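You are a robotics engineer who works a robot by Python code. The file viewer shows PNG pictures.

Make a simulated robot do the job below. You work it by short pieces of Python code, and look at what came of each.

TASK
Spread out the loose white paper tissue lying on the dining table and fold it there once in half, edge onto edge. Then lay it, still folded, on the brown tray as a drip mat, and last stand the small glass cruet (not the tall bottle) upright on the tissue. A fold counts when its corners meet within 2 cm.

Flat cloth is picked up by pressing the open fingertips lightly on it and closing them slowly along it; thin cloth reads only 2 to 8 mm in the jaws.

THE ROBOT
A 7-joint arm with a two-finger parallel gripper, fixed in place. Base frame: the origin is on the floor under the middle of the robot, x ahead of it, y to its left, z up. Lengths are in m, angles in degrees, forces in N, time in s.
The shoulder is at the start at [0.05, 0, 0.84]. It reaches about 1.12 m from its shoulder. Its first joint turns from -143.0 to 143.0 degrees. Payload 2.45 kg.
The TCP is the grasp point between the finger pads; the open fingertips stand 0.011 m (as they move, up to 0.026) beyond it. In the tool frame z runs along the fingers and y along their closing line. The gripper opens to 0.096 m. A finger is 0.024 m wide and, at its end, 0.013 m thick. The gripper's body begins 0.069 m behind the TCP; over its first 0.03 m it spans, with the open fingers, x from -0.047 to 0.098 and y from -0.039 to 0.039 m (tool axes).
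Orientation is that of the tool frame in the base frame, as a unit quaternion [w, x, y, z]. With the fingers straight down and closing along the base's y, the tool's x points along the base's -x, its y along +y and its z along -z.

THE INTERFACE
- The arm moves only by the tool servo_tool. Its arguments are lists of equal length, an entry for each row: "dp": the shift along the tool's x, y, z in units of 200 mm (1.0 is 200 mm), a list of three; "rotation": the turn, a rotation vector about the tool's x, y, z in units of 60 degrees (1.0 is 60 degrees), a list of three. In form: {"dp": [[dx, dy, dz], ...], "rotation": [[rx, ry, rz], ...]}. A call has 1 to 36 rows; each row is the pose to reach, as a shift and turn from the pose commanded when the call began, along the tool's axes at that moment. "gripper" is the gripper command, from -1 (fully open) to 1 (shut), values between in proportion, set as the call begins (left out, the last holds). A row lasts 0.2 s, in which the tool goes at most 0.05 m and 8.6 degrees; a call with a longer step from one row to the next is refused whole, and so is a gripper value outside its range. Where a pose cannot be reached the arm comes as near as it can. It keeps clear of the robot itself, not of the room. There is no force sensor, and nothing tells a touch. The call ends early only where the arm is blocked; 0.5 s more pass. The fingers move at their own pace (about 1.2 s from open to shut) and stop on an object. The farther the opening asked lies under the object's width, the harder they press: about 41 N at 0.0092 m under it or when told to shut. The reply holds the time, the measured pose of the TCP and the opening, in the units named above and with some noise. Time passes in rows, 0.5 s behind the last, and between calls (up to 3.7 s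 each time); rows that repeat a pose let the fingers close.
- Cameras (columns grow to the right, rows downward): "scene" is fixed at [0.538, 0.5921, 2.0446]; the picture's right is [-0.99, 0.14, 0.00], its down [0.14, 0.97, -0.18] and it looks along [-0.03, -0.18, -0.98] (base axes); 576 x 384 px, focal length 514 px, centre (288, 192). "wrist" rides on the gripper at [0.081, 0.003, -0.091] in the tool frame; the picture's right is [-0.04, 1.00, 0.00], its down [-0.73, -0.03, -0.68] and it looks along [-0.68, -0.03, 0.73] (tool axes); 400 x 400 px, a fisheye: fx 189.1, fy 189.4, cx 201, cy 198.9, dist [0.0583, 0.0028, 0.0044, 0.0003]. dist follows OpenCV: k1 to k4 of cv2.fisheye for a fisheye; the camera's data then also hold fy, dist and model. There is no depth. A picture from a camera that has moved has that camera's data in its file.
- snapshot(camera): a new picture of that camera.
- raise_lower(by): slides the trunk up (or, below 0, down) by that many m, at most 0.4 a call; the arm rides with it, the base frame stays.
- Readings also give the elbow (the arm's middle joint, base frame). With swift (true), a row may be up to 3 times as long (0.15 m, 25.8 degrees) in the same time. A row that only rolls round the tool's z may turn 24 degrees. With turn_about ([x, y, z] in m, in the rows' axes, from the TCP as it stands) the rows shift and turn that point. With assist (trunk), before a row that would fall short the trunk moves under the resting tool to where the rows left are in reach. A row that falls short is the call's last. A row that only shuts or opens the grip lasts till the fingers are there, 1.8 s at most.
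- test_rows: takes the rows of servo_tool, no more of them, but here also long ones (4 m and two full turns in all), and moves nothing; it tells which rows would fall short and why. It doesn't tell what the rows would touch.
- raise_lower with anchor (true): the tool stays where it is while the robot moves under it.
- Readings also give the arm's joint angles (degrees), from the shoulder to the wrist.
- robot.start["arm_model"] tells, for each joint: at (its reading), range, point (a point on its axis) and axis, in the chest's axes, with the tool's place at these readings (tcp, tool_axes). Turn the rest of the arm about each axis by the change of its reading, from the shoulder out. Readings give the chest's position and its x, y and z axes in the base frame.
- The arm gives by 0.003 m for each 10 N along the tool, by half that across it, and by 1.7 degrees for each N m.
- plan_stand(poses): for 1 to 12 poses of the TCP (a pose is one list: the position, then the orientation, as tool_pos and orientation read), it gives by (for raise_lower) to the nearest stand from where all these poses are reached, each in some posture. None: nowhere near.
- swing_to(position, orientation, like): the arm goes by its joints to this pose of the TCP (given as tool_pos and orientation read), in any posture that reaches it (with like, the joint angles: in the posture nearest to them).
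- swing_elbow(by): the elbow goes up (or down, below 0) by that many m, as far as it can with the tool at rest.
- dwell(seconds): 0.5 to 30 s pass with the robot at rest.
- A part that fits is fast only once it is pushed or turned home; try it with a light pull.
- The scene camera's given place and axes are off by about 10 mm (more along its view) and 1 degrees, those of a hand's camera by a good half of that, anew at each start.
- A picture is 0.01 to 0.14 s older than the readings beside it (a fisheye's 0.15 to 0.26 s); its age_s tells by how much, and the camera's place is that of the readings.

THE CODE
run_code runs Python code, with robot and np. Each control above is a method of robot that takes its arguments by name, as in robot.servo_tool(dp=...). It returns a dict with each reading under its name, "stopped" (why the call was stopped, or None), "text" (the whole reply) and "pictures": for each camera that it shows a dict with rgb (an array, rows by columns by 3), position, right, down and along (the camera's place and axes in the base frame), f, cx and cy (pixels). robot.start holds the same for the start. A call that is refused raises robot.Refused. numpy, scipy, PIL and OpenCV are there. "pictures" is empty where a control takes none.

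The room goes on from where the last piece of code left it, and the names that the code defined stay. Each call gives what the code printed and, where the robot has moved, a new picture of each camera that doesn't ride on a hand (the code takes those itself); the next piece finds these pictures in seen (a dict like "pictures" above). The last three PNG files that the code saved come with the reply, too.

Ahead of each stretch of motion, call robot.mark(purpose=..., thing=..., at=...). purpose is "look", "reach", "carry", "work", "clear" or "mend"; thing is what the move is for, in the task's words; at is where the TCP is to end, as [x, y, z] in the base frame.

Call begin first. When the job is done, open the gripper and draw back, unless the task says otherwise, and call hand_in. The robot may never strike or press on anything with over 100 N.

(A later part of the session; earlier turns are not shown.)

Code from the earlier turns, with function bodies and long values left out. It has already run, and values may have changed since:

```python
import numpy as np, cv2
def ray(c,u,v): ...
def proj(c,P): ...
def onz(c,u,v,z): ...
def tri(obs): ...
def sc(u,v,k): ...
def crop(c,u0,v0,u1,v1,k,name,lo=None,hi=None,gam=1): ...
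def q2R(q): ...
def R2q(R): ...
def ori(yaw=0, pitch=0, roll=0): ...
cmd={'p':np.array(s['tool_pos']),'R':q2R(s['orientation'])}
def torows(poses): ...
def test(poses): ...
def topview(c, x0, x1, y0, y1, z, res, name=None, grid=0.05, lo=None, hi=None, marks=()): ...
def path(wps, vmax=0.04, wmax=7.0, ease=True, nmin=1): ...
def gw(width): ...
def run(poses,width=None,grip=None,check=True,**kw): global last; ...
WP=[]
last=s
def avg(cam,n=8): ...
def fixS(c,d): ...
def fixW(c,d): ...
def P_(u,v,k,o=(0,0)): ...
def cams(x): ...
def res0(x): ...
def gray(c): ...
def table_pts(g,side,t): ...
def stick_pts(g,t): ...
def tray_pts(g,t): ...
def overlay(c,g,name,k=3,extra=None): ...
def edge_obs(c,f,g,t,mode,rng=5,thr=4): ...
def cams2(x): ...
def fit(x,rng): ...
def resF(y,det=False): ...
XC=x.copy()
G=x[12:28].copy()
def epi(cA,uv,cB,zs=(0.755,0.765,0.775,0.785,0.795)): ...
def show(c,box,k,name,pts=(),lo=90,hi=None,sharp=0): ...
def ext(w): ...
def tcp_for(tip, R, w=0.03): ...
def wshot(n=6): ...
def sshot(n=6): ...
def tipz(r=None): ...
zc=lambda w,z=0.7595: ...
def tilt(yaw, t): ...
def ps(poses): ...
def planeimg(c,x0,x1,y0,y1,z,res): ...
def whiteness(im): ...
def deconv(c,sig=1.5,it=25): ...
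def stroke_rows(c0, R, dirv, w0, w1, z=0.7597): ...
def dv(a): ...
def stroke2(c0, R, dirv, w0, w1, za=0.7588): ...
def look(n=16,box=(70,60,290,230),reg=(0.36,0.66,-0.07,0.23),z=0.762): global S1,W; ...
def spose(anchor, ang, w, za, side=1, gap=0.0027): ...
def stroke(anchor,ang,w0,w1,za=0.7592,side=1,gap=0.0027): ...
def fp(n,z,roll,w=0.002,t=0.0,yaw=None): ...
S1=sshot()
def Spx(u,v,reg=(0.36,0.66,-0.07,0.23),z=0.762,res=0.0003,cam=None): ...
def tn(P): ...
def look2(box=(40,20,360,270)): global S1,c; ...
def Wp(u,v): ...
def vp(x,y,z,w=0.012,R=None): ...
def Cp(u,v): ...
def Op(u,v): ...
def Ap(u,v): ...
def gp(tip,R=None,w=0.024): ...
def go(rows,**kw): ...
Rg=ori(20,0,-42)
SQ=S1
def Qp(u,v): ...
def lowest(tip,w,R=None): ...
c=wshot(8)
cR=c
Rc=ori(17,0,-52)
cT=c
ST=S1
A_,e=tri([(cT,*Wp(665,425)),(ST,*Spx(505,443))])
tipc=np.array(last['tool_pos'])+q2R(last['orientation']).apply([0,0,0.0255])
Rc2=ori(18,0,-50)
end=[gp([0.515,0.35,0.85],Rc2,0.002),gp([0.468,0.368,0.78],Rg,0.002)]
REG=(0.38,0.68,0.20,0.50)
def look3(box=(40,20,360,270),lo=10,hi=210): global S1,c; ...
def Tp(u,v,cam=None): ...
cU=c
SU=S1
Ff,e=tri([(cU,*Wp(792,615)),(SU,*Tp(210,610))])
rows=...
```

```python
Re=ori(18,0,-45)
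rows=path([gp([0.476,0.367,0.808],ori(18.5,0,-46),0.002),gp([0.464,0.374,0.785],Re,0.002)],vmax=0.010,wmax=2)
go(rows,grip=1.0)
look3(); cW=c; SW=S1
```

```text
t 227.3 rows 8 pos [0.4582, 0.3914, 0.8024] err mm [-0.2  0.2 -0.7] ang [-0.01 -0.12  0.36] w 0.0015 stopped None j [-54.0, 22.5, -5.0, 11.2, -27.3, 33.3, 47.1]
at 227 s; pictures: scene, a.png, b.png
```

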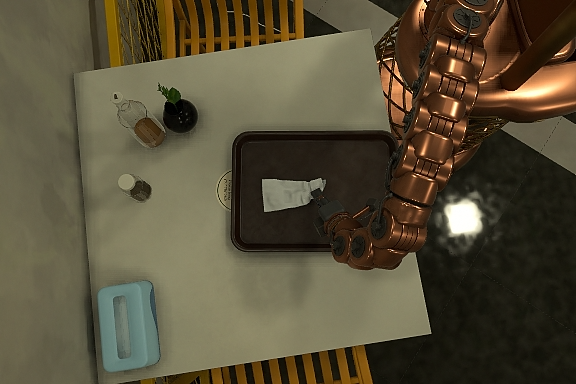

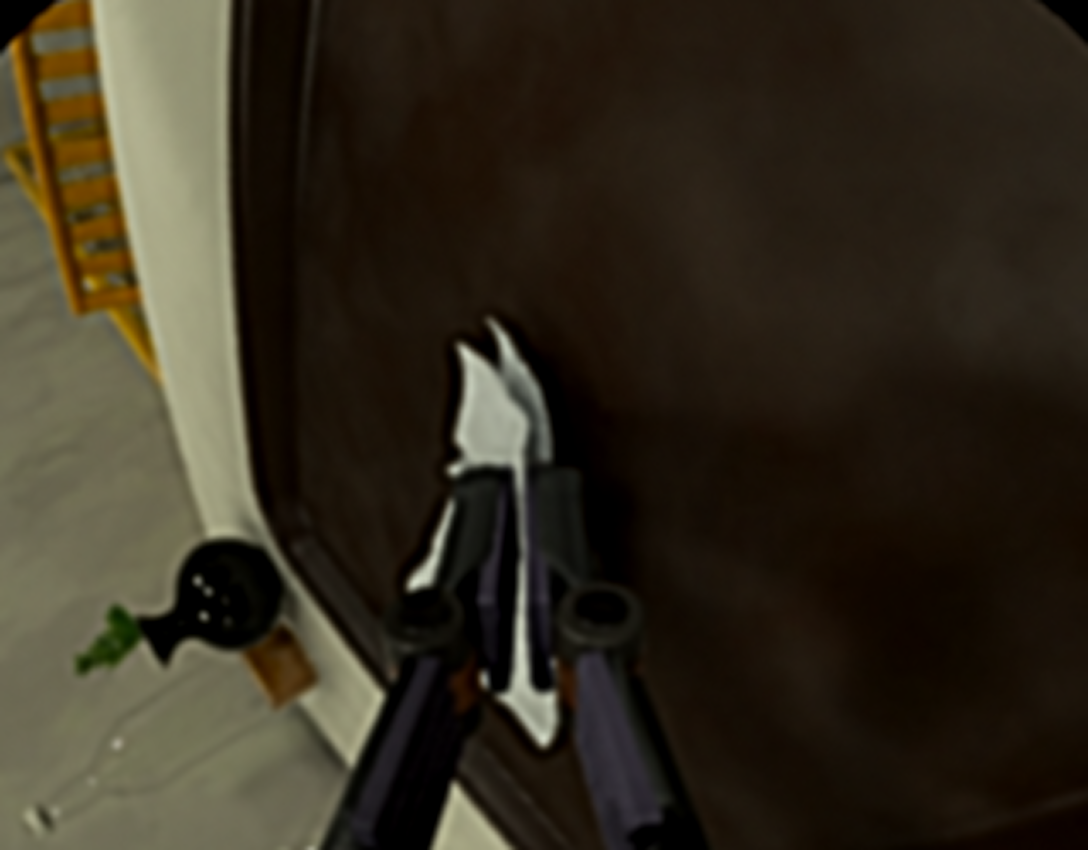

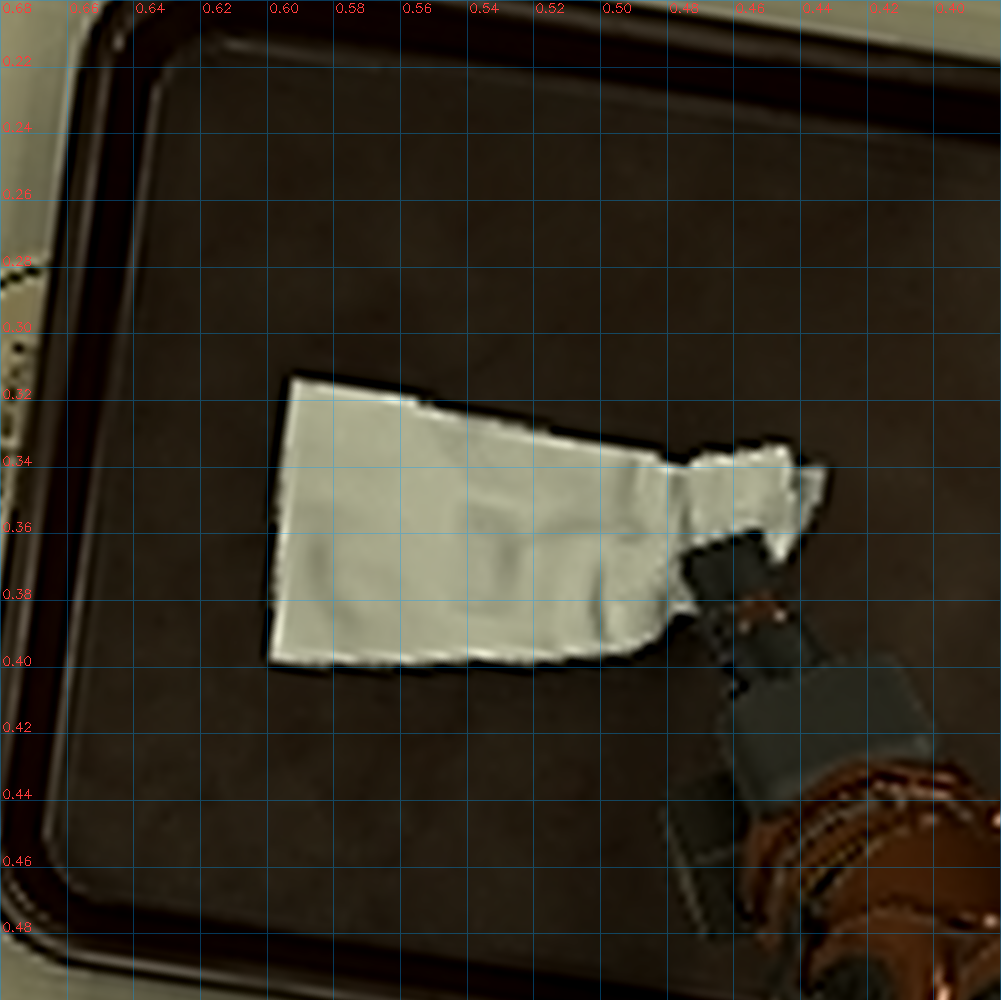

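```python
for nm,o in dict(Ff=[(cW,*Wp(545,748)),(SW,*Tp(270,660))],D=[(cW,*Wp(458,342)),(SW,*Tp(787,446))],C=[(cW,*Wp(488,316)),(SW,*Tp(827,467))],A=[(cW,*Wp(407,587)),(SW,*Tp(292,377))]).items():
    P,e=tri(o); print(nm,P.round(4),e)
# on the table, same kind of view
print(tri([(cR,*Wp(500,748)),(SQ,*Spx(333,410,cam=SQ))]))
p0=cmd['p'].copy(); zt=Re.apply([0,0,1]); hz=np.array([zt[0],zt[1],0]); hz/=np.linalg.norm(hz)
pe=p0-hz*0.030+[0,0,0.020]
robot.mark(purpose="clear",thing="white paper tissue",at=list(map(float,pe)))
rows=[(p0,Re),(p0,Re)]+path([(p0-hz*0.012+[0,0,0.005],Re),(pe,Re)],vmax=0.008)
go(rows,width=0.018)
look3(); cX=c; SX=S1
```

```text
Ff [0.5991 0.3971 0.7615] [0.0005, 0.0005]
D [0.4448 0.336  0.774 ] [0.0003, 0.0003]
C [0.4334 0.3427 0.7729] [0.0013, 0.0013]
A [0.5911 0.3088 0.7605] [0.0036, 0.0036]
(array([0.56011726, 0.05270451, 0.75994792]), [0.0005, 0.0005])
t 229.7 rows 8 pos [0.4486, 0.4207, 0.8217] err mm [-0.5  1.  -1.4] ang [-0.02 -0.02  0.32] w 0.0177 stopped None j [-54.7, 23.4, -5.9, 8.7, -26.7, 36.0, 45.5]
at 230 s; pictures: scene, a.png, b.png
```

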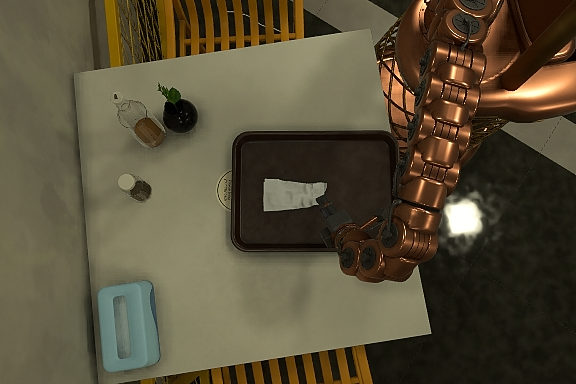

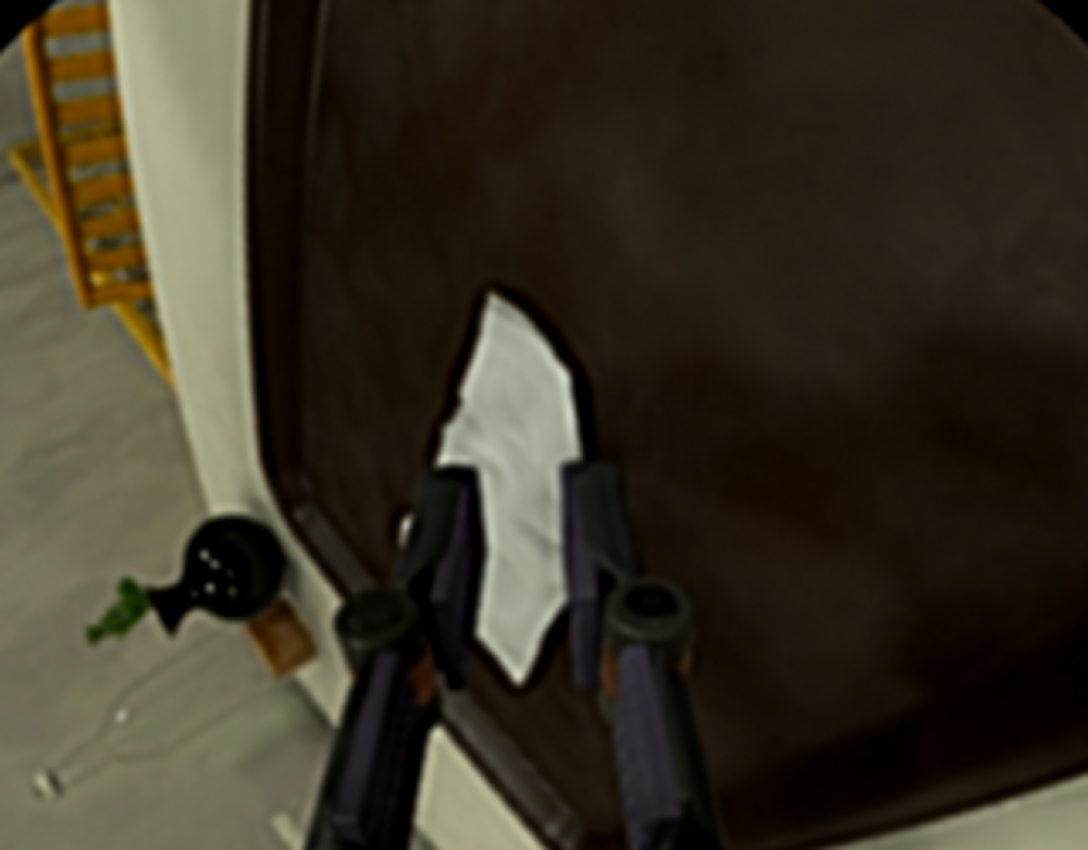

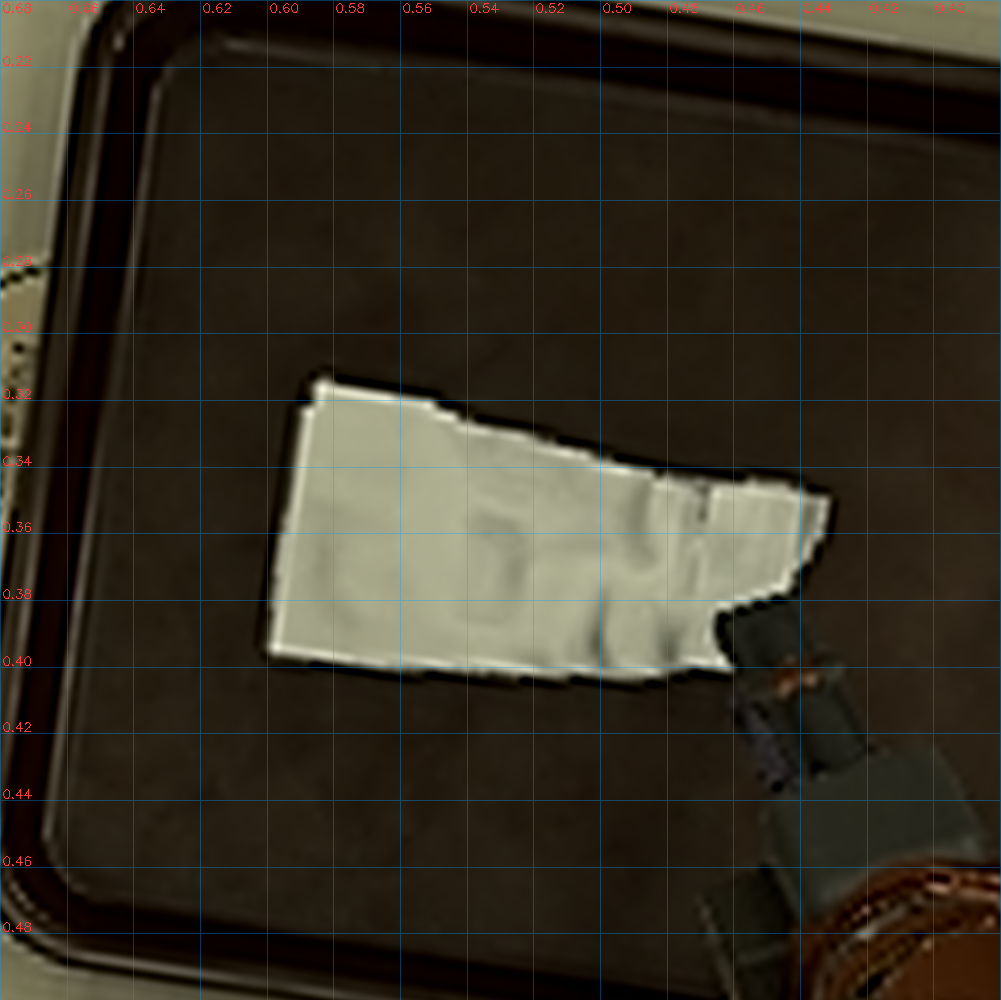

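```python
robot.mark(purpose="reach",thing="small glass cruet",at=[0.901,0.296,0.825])
p0=cmd['p'].copy()
rows=path([(p0+[0.004,-0.004,0.025],ori(20,0,-40)),(np.array([0.52,0.325,0.85]),ori(32,12,-6))],vmax=0.03,wmax=7)
go(rows,width=0.05)
look3(); cY=c; SY=S1
```

```text
t 232.1 rows 9 pos [0.5219, 0.3254, 0.8491] err mm [ 1.9  0.4 -0.9] ang [-0.11  0.05  0.05] w 0.0495 stopped None j [-45.4, 11.5, 8.3, 23.3, -30.0, 14.4, 23.6]
at 232 s; pictures: scene, a.png, b.png
```

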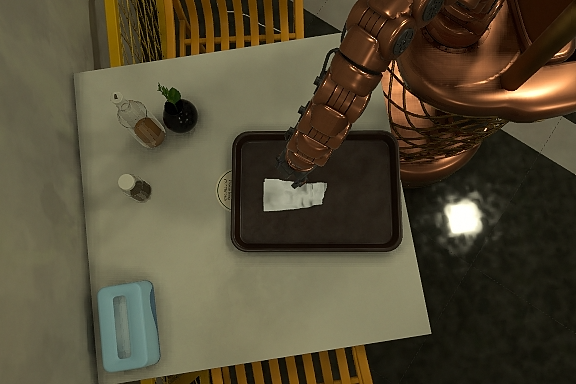

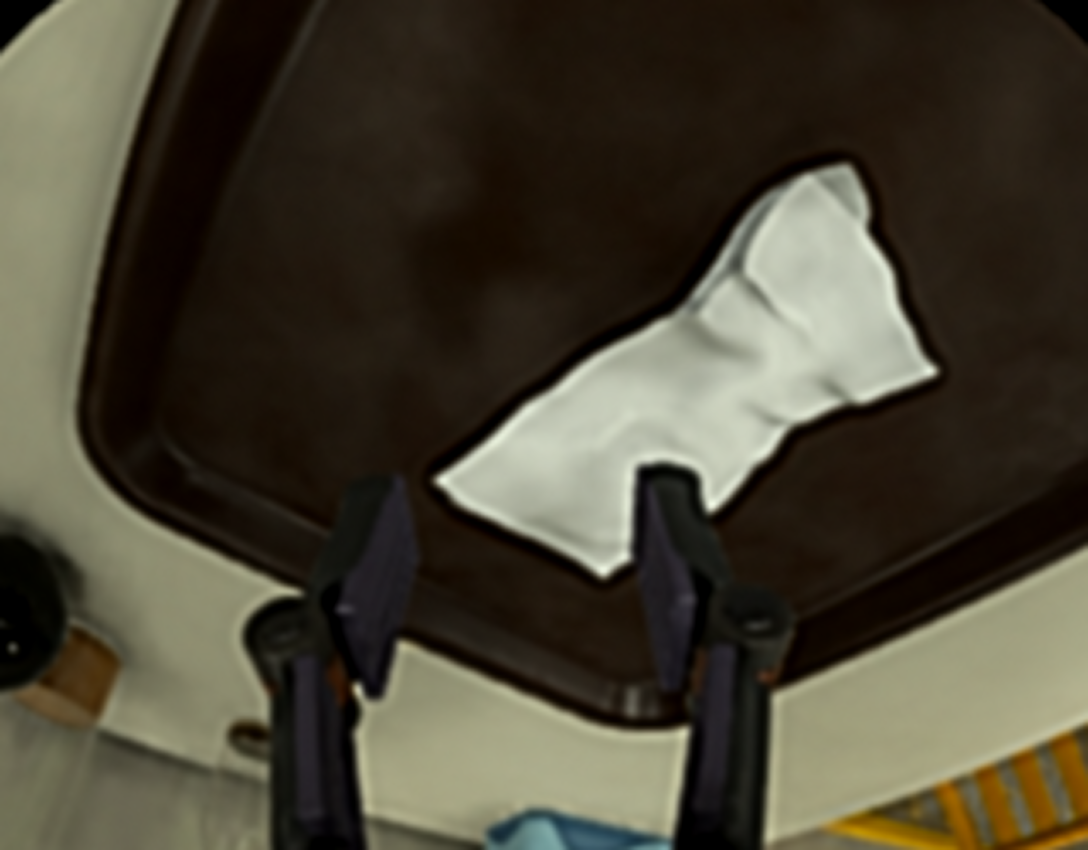

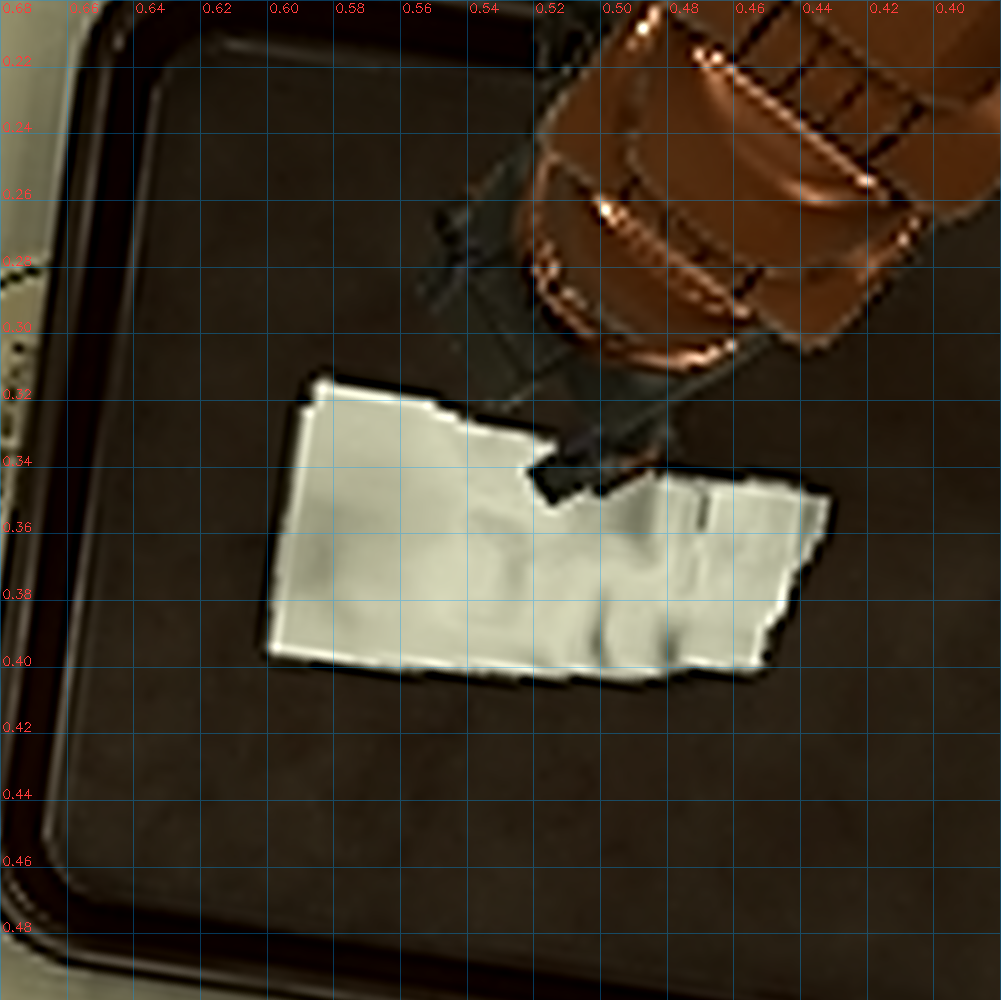

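```python
for nm,o in dict(Ff=[(cY,*Wp(604,577)),(SY,*Tp(270,655)),(cX,*Wp(521,685))],D=[(cY,*Wp(808,174)),(SY,*Tp(803,487))],C=[(cY,*Wp(851,164)),(SY,*Tp(831,496)),(cX,*Wp(491,291))],A=[(cY,*Wp(434,482)),(SY,*Tp(317,378))],Fn=[(cY,*Wp(939,373)),(SY,*Tp(762,668))]).items():
    P,e=tri(o); print(nm,P.round(4),e)
c=wshot(24); show(deconv(c,it=6),(150,120,230,190),13,'a.png',lo=0,hi=230)
S2=sshot(30); topview(deconv(S2,it=5),0.54,0.62,0.29,0.37,0.765,0.0001,'b.png',grid=0.02,lo=0,hi=220)
print(c['position'])
```

```text
Ff [0.5993 0.3951 0.7636] [0.0007, 0.0013, 0.0009]
D [0.4406 0.3476 0.7733] [0.0008, 0.0008]
C [0.4322 0.352  0.7738] [0.0016, 0.0015, 0.001]
A [0.5844 0.3153 0.7694] [0.0009, 0.0009]
Fn [0.4538 0.4037 0.787 ] [0.0008, 0.0008]
[0.42816514 0.2887441  0.92470628]
at 232 s; pictures: a.png, b.png
```

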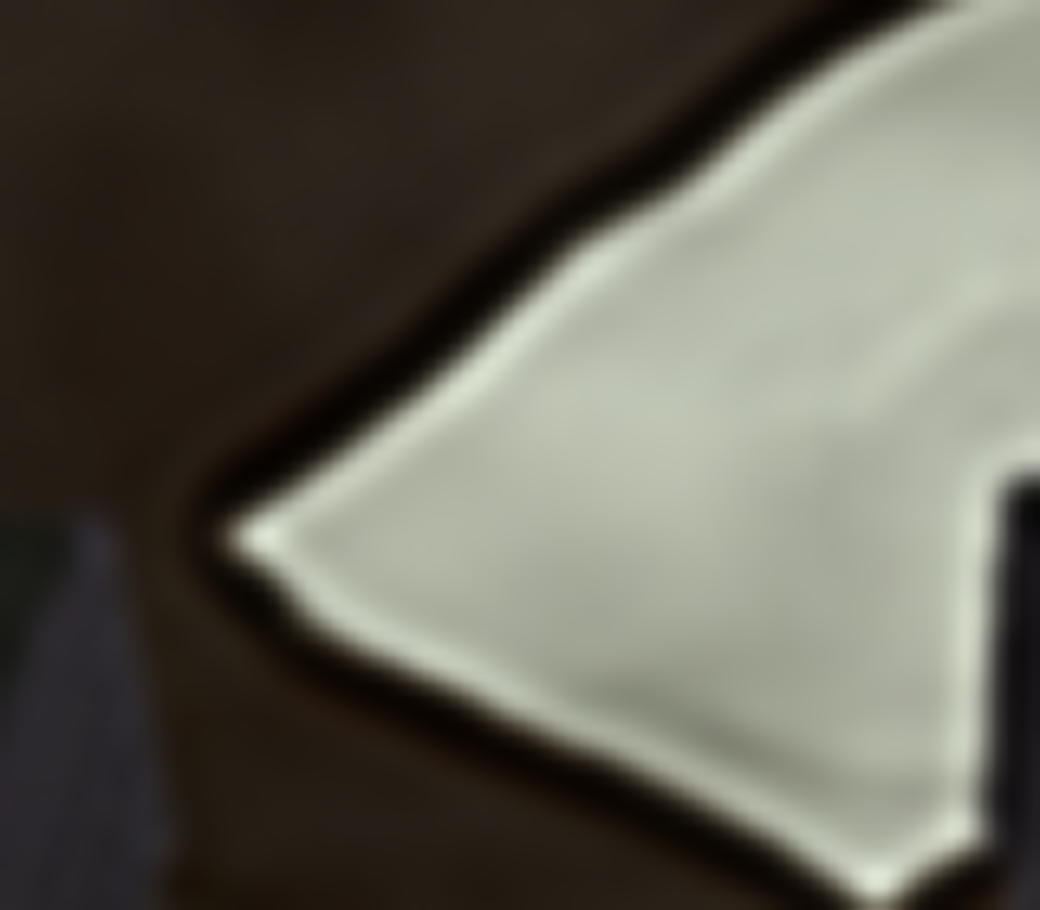

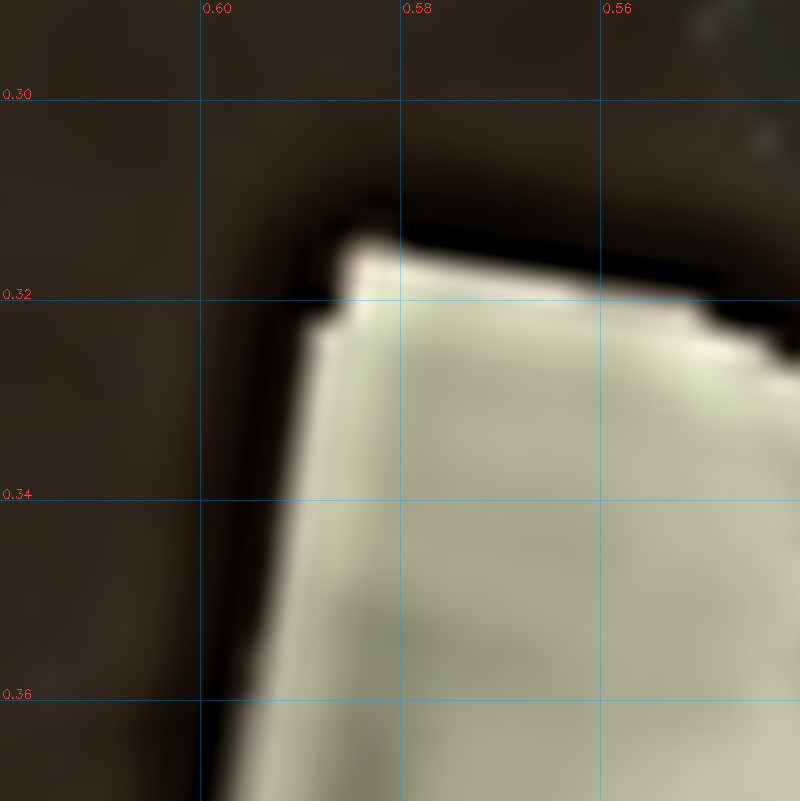

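```python
Rv=ori(-12,0,0); w=0.030
robot.mark(purpose="work",thing="white paper tissue",at=list(map(float,vp(0.453,0.378,0.765,w)[0])))
rows=path([vp(0.462,0.372,0.812,w,ori(-6,1,0)),vp(0.454,0.377,0.795,w)],vmax=0.03,wmax=7.5)
go(rows,width=w)
rows=path([vp(0.453,0.379,0.778,w),vp(0.4525,0.380,0.7650,w)],vmax=0.009)
go(rows,width=w); print(tipz())
look3(); cZ=c
```

```text
t 234.1 rows 8 pos [0.4542, 0.377, 0.8197] err mm [ 0.2  0.  -1. ] ang [ 0.1  -0.13  0.18] w 0.0295 stopped None j [-49.3, 13.6, 6.4, 21.2, -11.9, 18.0, 59.7]
t 235.5 rows 5 pos [0.4539, 0.3809, 0.7908] err mm [1.4 0.9 0.1] ang [ 0.11 -0.01  0.29] w 0.0295 stopped None j [-49.3, 14.6, 6.1, 21.4, -11.5, 16.7, 59.8]
[[0.4627 0.3641 0.7651]
 [0.4392 0.3689 0.7651]
 [0.4686 0.393  0.7651]
 [0.4451 0.3978 0.7651]]
at 236 s; pictures: scene, a.png, b.png
```

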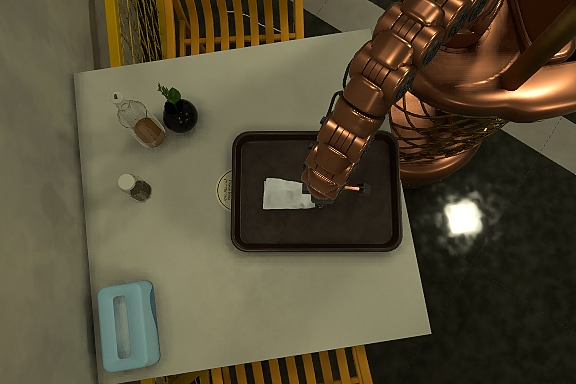

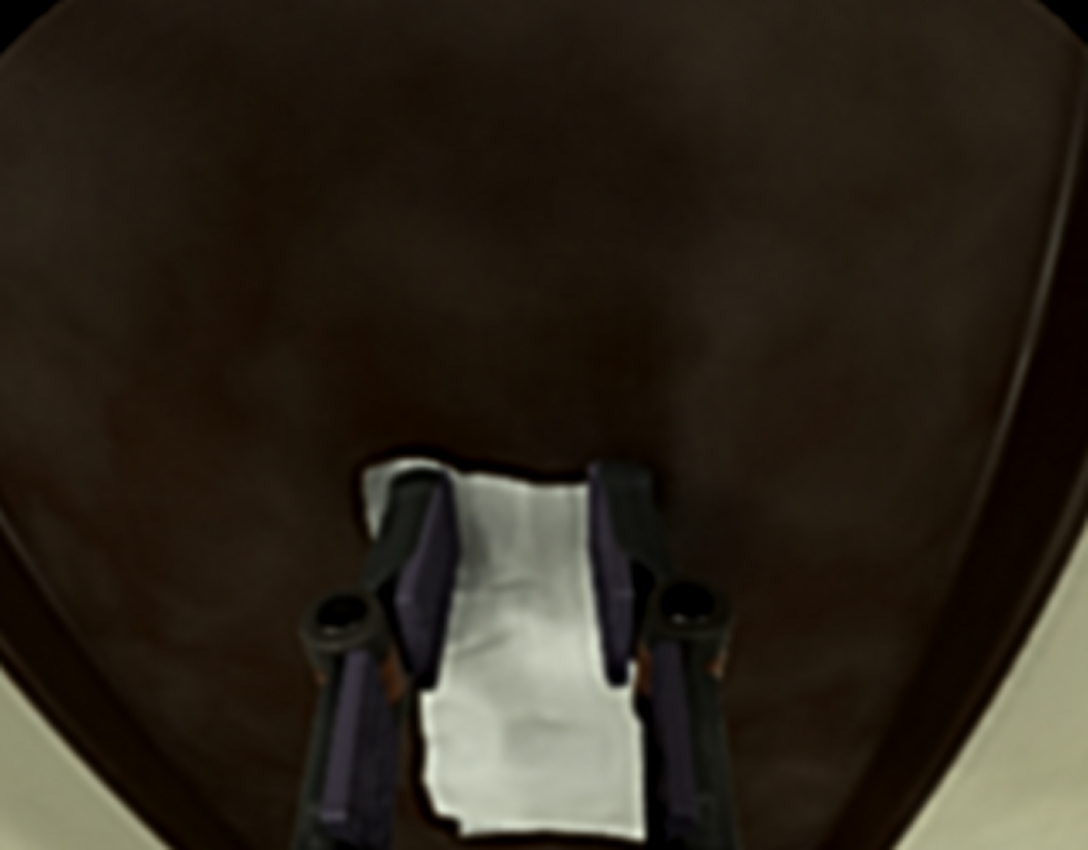

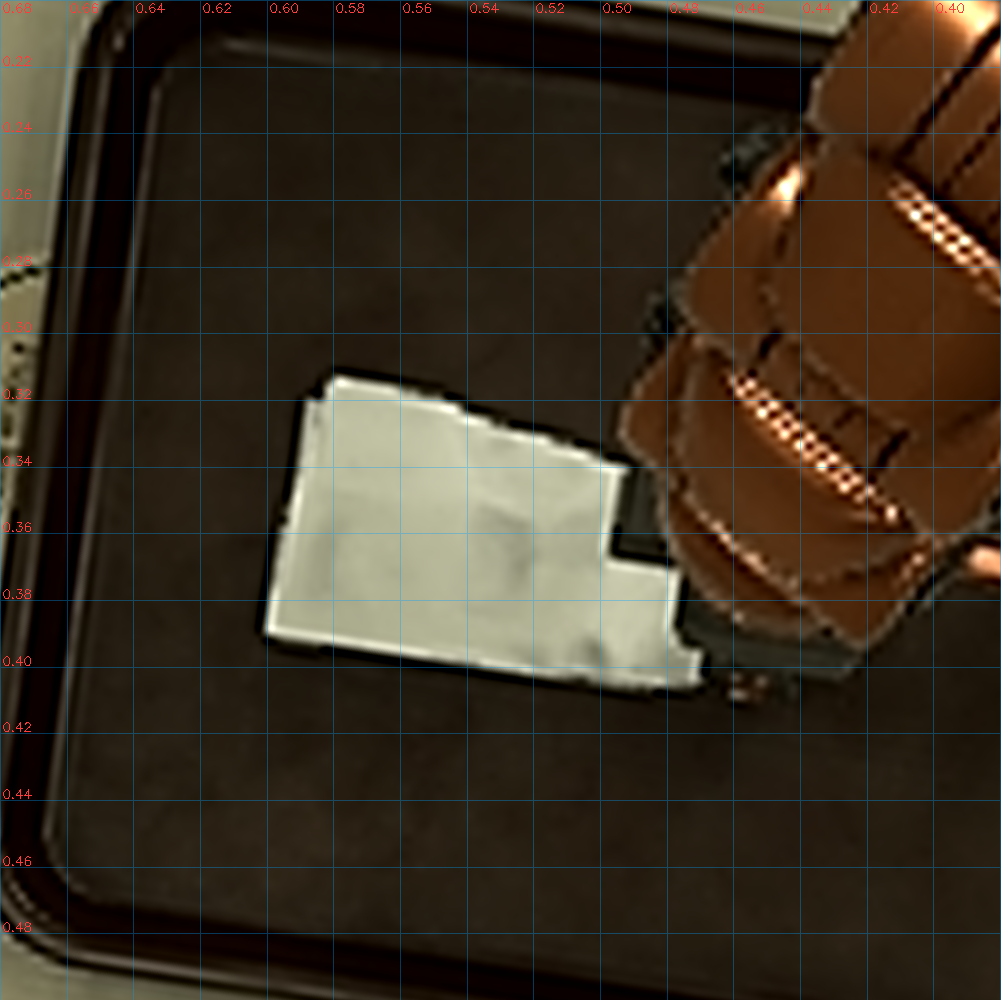

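```python
p0,R_=cmd['p'].copy(),cmd['R']
rows=[(p0+[0,0,d],R_) for d in (-0.0012,-0.0012,0.001,0.005,0.011,0.02,0.031,0.042)]
go(rows,width=0.030)
robot.mark(purpose="reach",thing="small glass cruet",at=[0.901,0.296,0.825])
rows=path([(np.array([0.47,0.365,0.848]),ori(-4,2,0)),(np.array([0.53,0.325,0.85]),ori(25,12,0))],vmax=0.03,wmax=7)
go(rows,width=0.06)
look3(); cY2=c; SY2=S1
```

```text
t 237.7 rows 8 pos [0.4529, 0.3806, 0.833] err mm [0.4 0.6 0.3] ang [ 0.11 -0.01  0.29] w 0.0295 stopped None j [-49.2, 13.4, 5.9, 20.9, -10.8, 18.6, 59.3]
t 239.5 rows 7 pos [0.5316, 0.3268, 0.8486] err mm [ 1.6  1.8 -1.4] ang [-0.03  0.23  0.2 ] w 0.0595 stopped None j [-45.3, 11.6, 11.2, 22.7, -28.4, 14.5, 24.3]
at 239 s; pictures: scene, a.png, b.png
```

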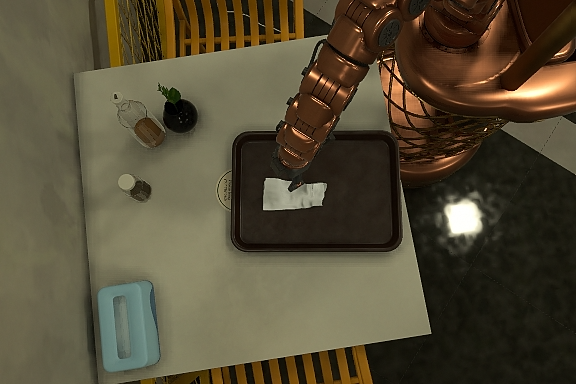

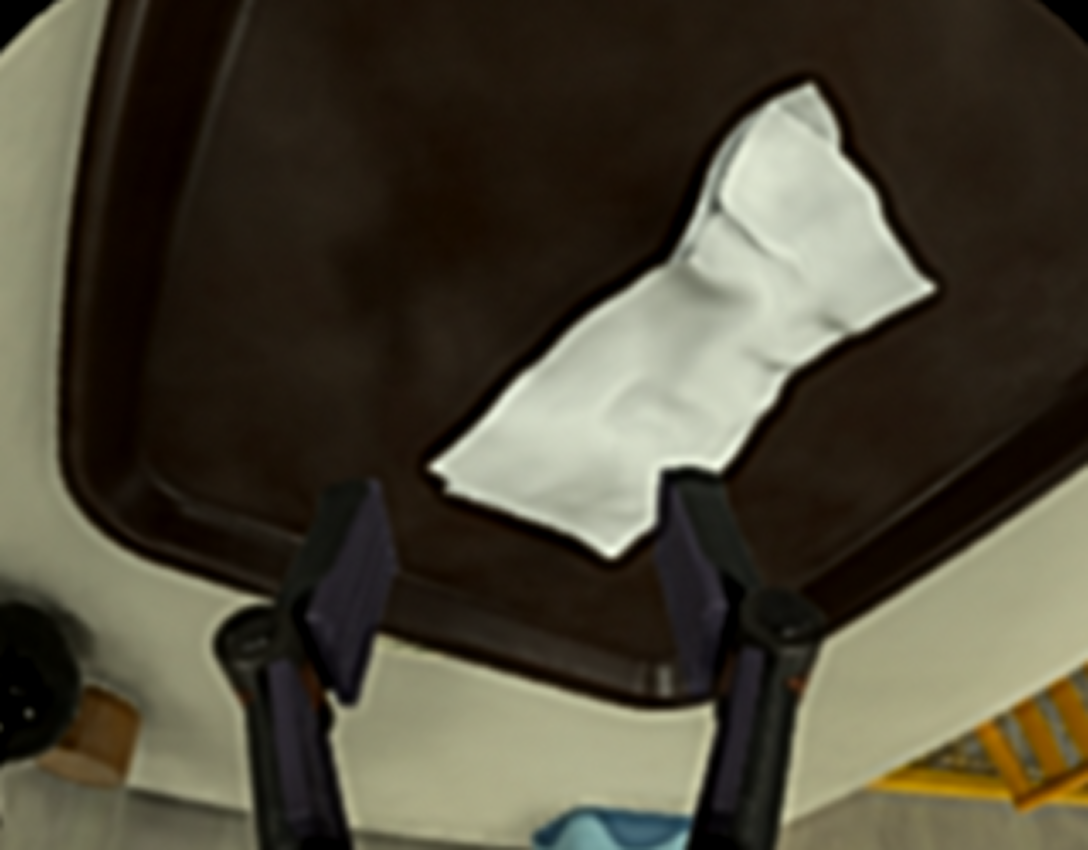

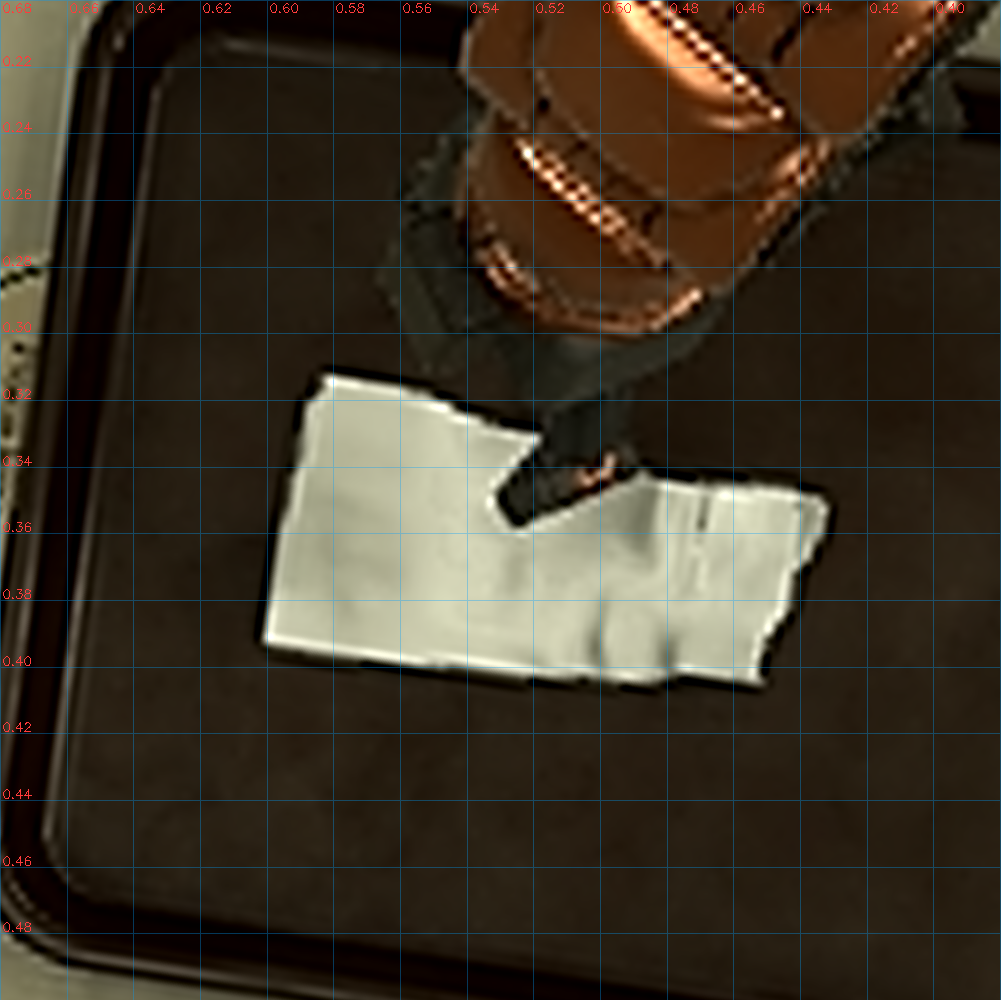

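```python
r_={}
for nm,o in dict(Ff=[(cY2,*Wp(611,558)),(SY2,*Tp(263,643))],D=[(cY2,*Wp(777,100)),(SY2,*Tp(803,490))],C=[(cY2,*Wp(810,82)),(SY2,*Tp(829,498))],A=[(cY2,*Wp(428,466)),(SY2,*Tp(324,374))],B=[(cY2,*Wp(444,490)),(SY2,*Tp(307,400))],Fn=[(cY2,*Wp(937,287)),(SY2,*Tp(764,685))]).items():
    P,e=tri(o); r_[nm]=P; print(nm,P.round(4),e)
print('DC',np.linalg.norm(r_['D']-r_['C']),'AB',np.linalg.norm(r_['A']-r_['B']))
S2=sshot(24)
def circ(cx,cy,z,r,n=16): a=np.linspace(0,2*np.pi,n,endpoint=False); return np.stack([cx+r*np.cos(a),cy+r*np.sin(a),np.full(n,z)],1)
show(deconv(S2,it=4),(105,160,165,215),16,'a.png',pts=[proj(S2,circ(0.901,0.296,0.877,0.018)),proj(S2,circ(0.901,0.296,0.757,0.025))],lo=20,hi=200)
cw=fixW(WP[3],XC[6:12]); uv=proj(cw,[0.901,0.296,0.82])[0]; print(uv,cw['position'])
u,v=map(int,uv); show(deconv(cw,it=5),(u-40,v-40,u+40,v+40),12,'b.png',pts=[proj(cw,circ(0.901,0.296,0.877,0.018)),proj(cw,circ(0.901,0.296,0.757,0.025))],lo=20,hi=200)
```

```text
Ff [0.6018 0.3922 0.7659] [0.0012, 0.0012]
D [0.4407 0.3487 0.7739] [0.0009, 0.0009]
C [0.4334 0.3516 0.7766] [0.0011, 0.0011]
A [0.5827 0.3129 0.7672] [0.0001, 0.0001]
B [0.5879 0.3208 0.7704] [0.0004, 0.0004]
Fn [0.454  0.408  0.7836] [0.0019, 0.0019]
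DC 0.008400875405786339 AB 0.010039534547088924
[ 78.9261779 251.6041301] [0.6388684  0.3975475  0.85899944]
at 239 s; pictures: a.png, b.png
```

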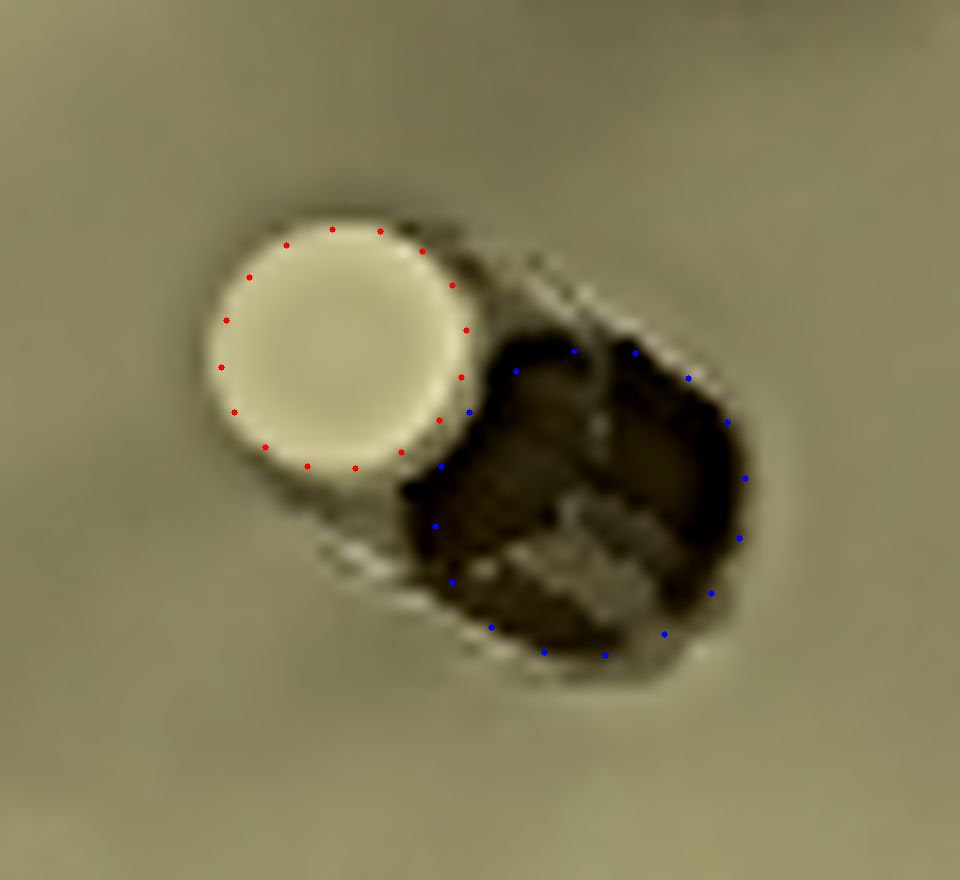

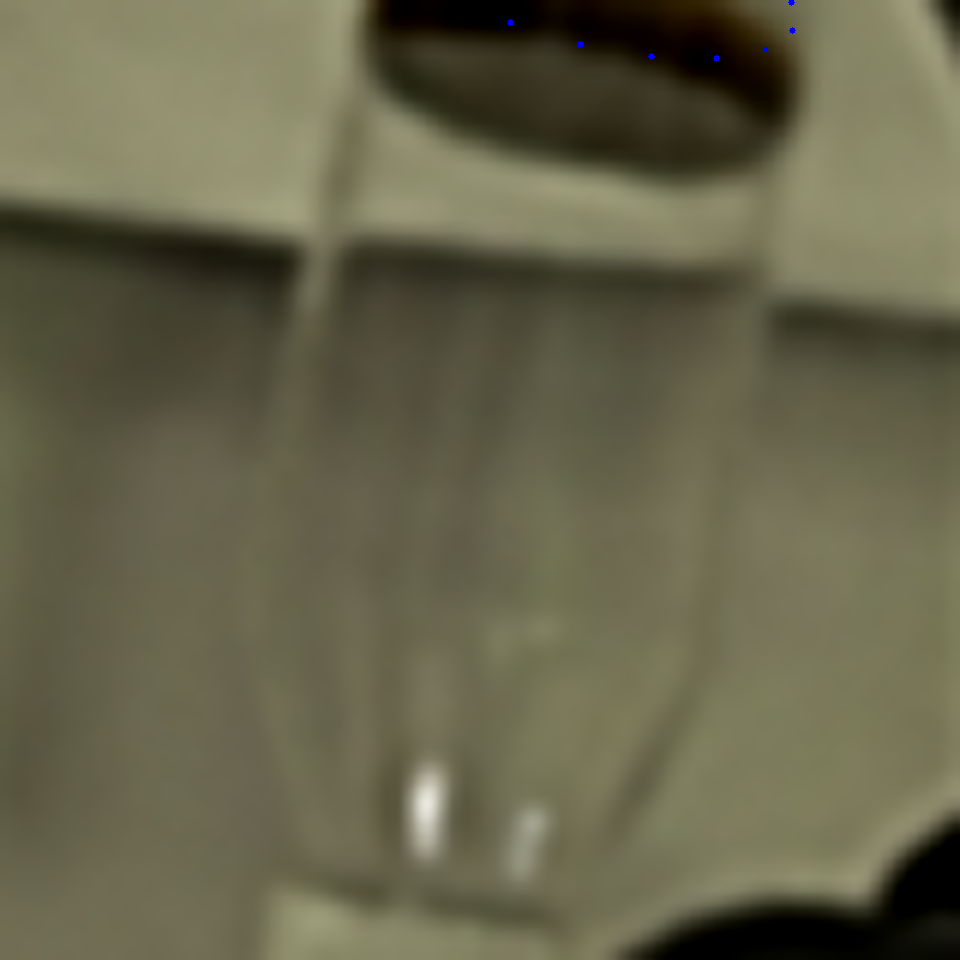

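```python
CR=np.array([0.900,0.296,0.820]); PL=np.array([0.525,0.366,0.826])
for pitch in (46,50,54,58):
  for hd in (8,14,19):
    Rk=ori(hd,pitch,0); zt=Rk.apply([0,0,1]); h=np.array([np.cos(np.radians(hd)),np.sin(np.radians(hd)),0])
    pre=CR-h*0.085+[0,0,0.035]
    rows=path([(np.array([0.68,0.305,0.885]),ori(20,pitch*0.7,0)),(pre,Rk),(CR,Rk),(CR+[0,0,0.05],Rk),(np.array([0.7,0.34,0.885]),ori(25,pitch,0)),(PL+[0,0,0.04],ori(33,pitch,0)),(PL,ori(33,pitch,0))],vmax=0.045,wmax=8,ease=False)
    print(pitch,hd,len(rows),test(rows)['text'][:140])
```

```text
46 8 24 every row is in reach
46 14 24 every row is in reach
46 19 24 every row is in reach
50 8 24 every row is in reach
50 14 24 every row is in reach
50 19 24 every row is in reach
54 8 24 every row is in reach
54 14 24 every row is in reach
54 19 24 every row is in reach
58 8 24 every row is in reach
58 14 24 every row is in reach
58 19 24 every row is in reach
at 239 s; pictures: scene
```

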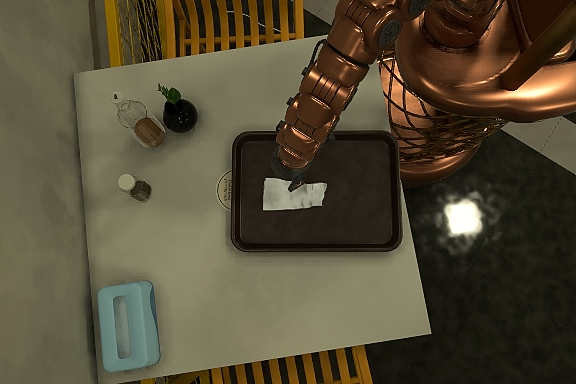

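```python
hd=10; PIT=48
Rk=ori(hd,PIT,0); h=np.array([np.cos(np.radians(hd)),np.sin(np.radians(hd)),0])
pre=CR-h*0.085+[0,0,0.030]
robot.mark(purpose="reach",thing="small glass cruet",at=list(map(float,CR)))
rows=path([(np.array([0.68,0.298,0.872]),ori(17,33,0)),(pre,Rk)],vmax=0.04,wmax=7)
go(rows,width=0.086)
c=wshot(12); cK1=c
pts=[proj(c,circ(0.900,0.296,0.877,0.019)),proj(c,circ(0.900,0.296,0.757,0.027)),proj(c,circ(0.900,0.296,0.84,0.027))]
show(deconv(c,it=5),(0,0,400,400),2.6,'a.png',pts=pts,lo=10,hi=210)
```

```text
t 242.1 rows 10 pos [0.8162, 0.2813, 0.8459] err mm [-0.1  0.1 -4.1] ang [0.1  0.03 0.22] w 0.0855 stopped None j [-12.2, 19.2, -9.6, 16.3, -32.1, 4.1, 51.7]
at 242 s; pictures: scene, a.png
```

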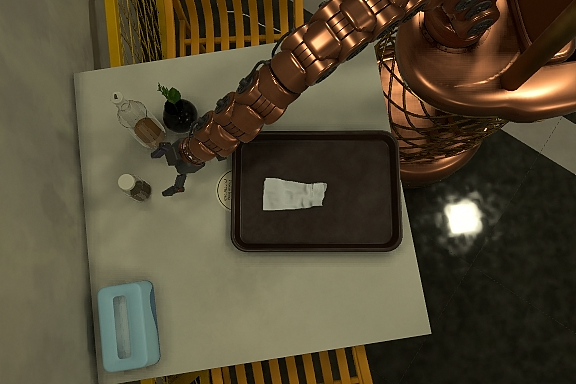

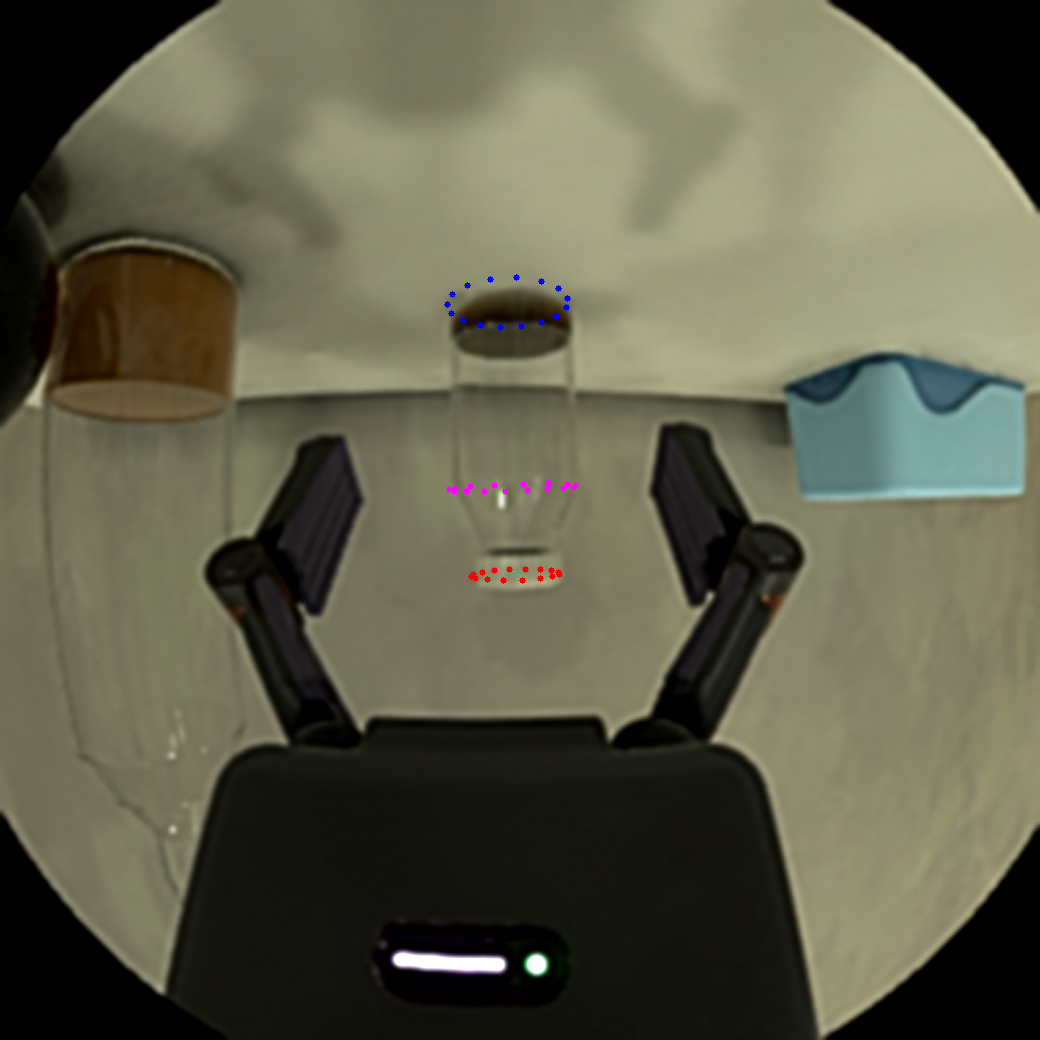

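```python
CR=np.array([0.900,0.2975,0.822])
go(path([(CR-h*0.035+[0,0,0.008],Rk),(CR,Rk)],vmax=0.02),width=0.086)
c=wshot(10); cK2=c
pts=[proj(c,circ(0.900,0.2975,0.880,0.019)),proj(c,circ(0.900,0.2975,0.757,0.0265)),proj(c,circ(0.900,0.2975,0.84,0.0265))]
show(deconv(c,it=5),(0,0,400,400),2.6,'a.png',pts=pts,lo=10,hi=210)
```

```text
t 243.7 rows 6 pos [0.9012, 0.2972, 0.8209] err mm [ 1.2 -0.3 -1.1] ang [0.19 0.14 0.27] w 0.0855 stopped None j [-19.4, 26.2, -1.8, 6.7, -18.4, 9.6, 25.5]
at 244 s; pictures: scene, a.png
```

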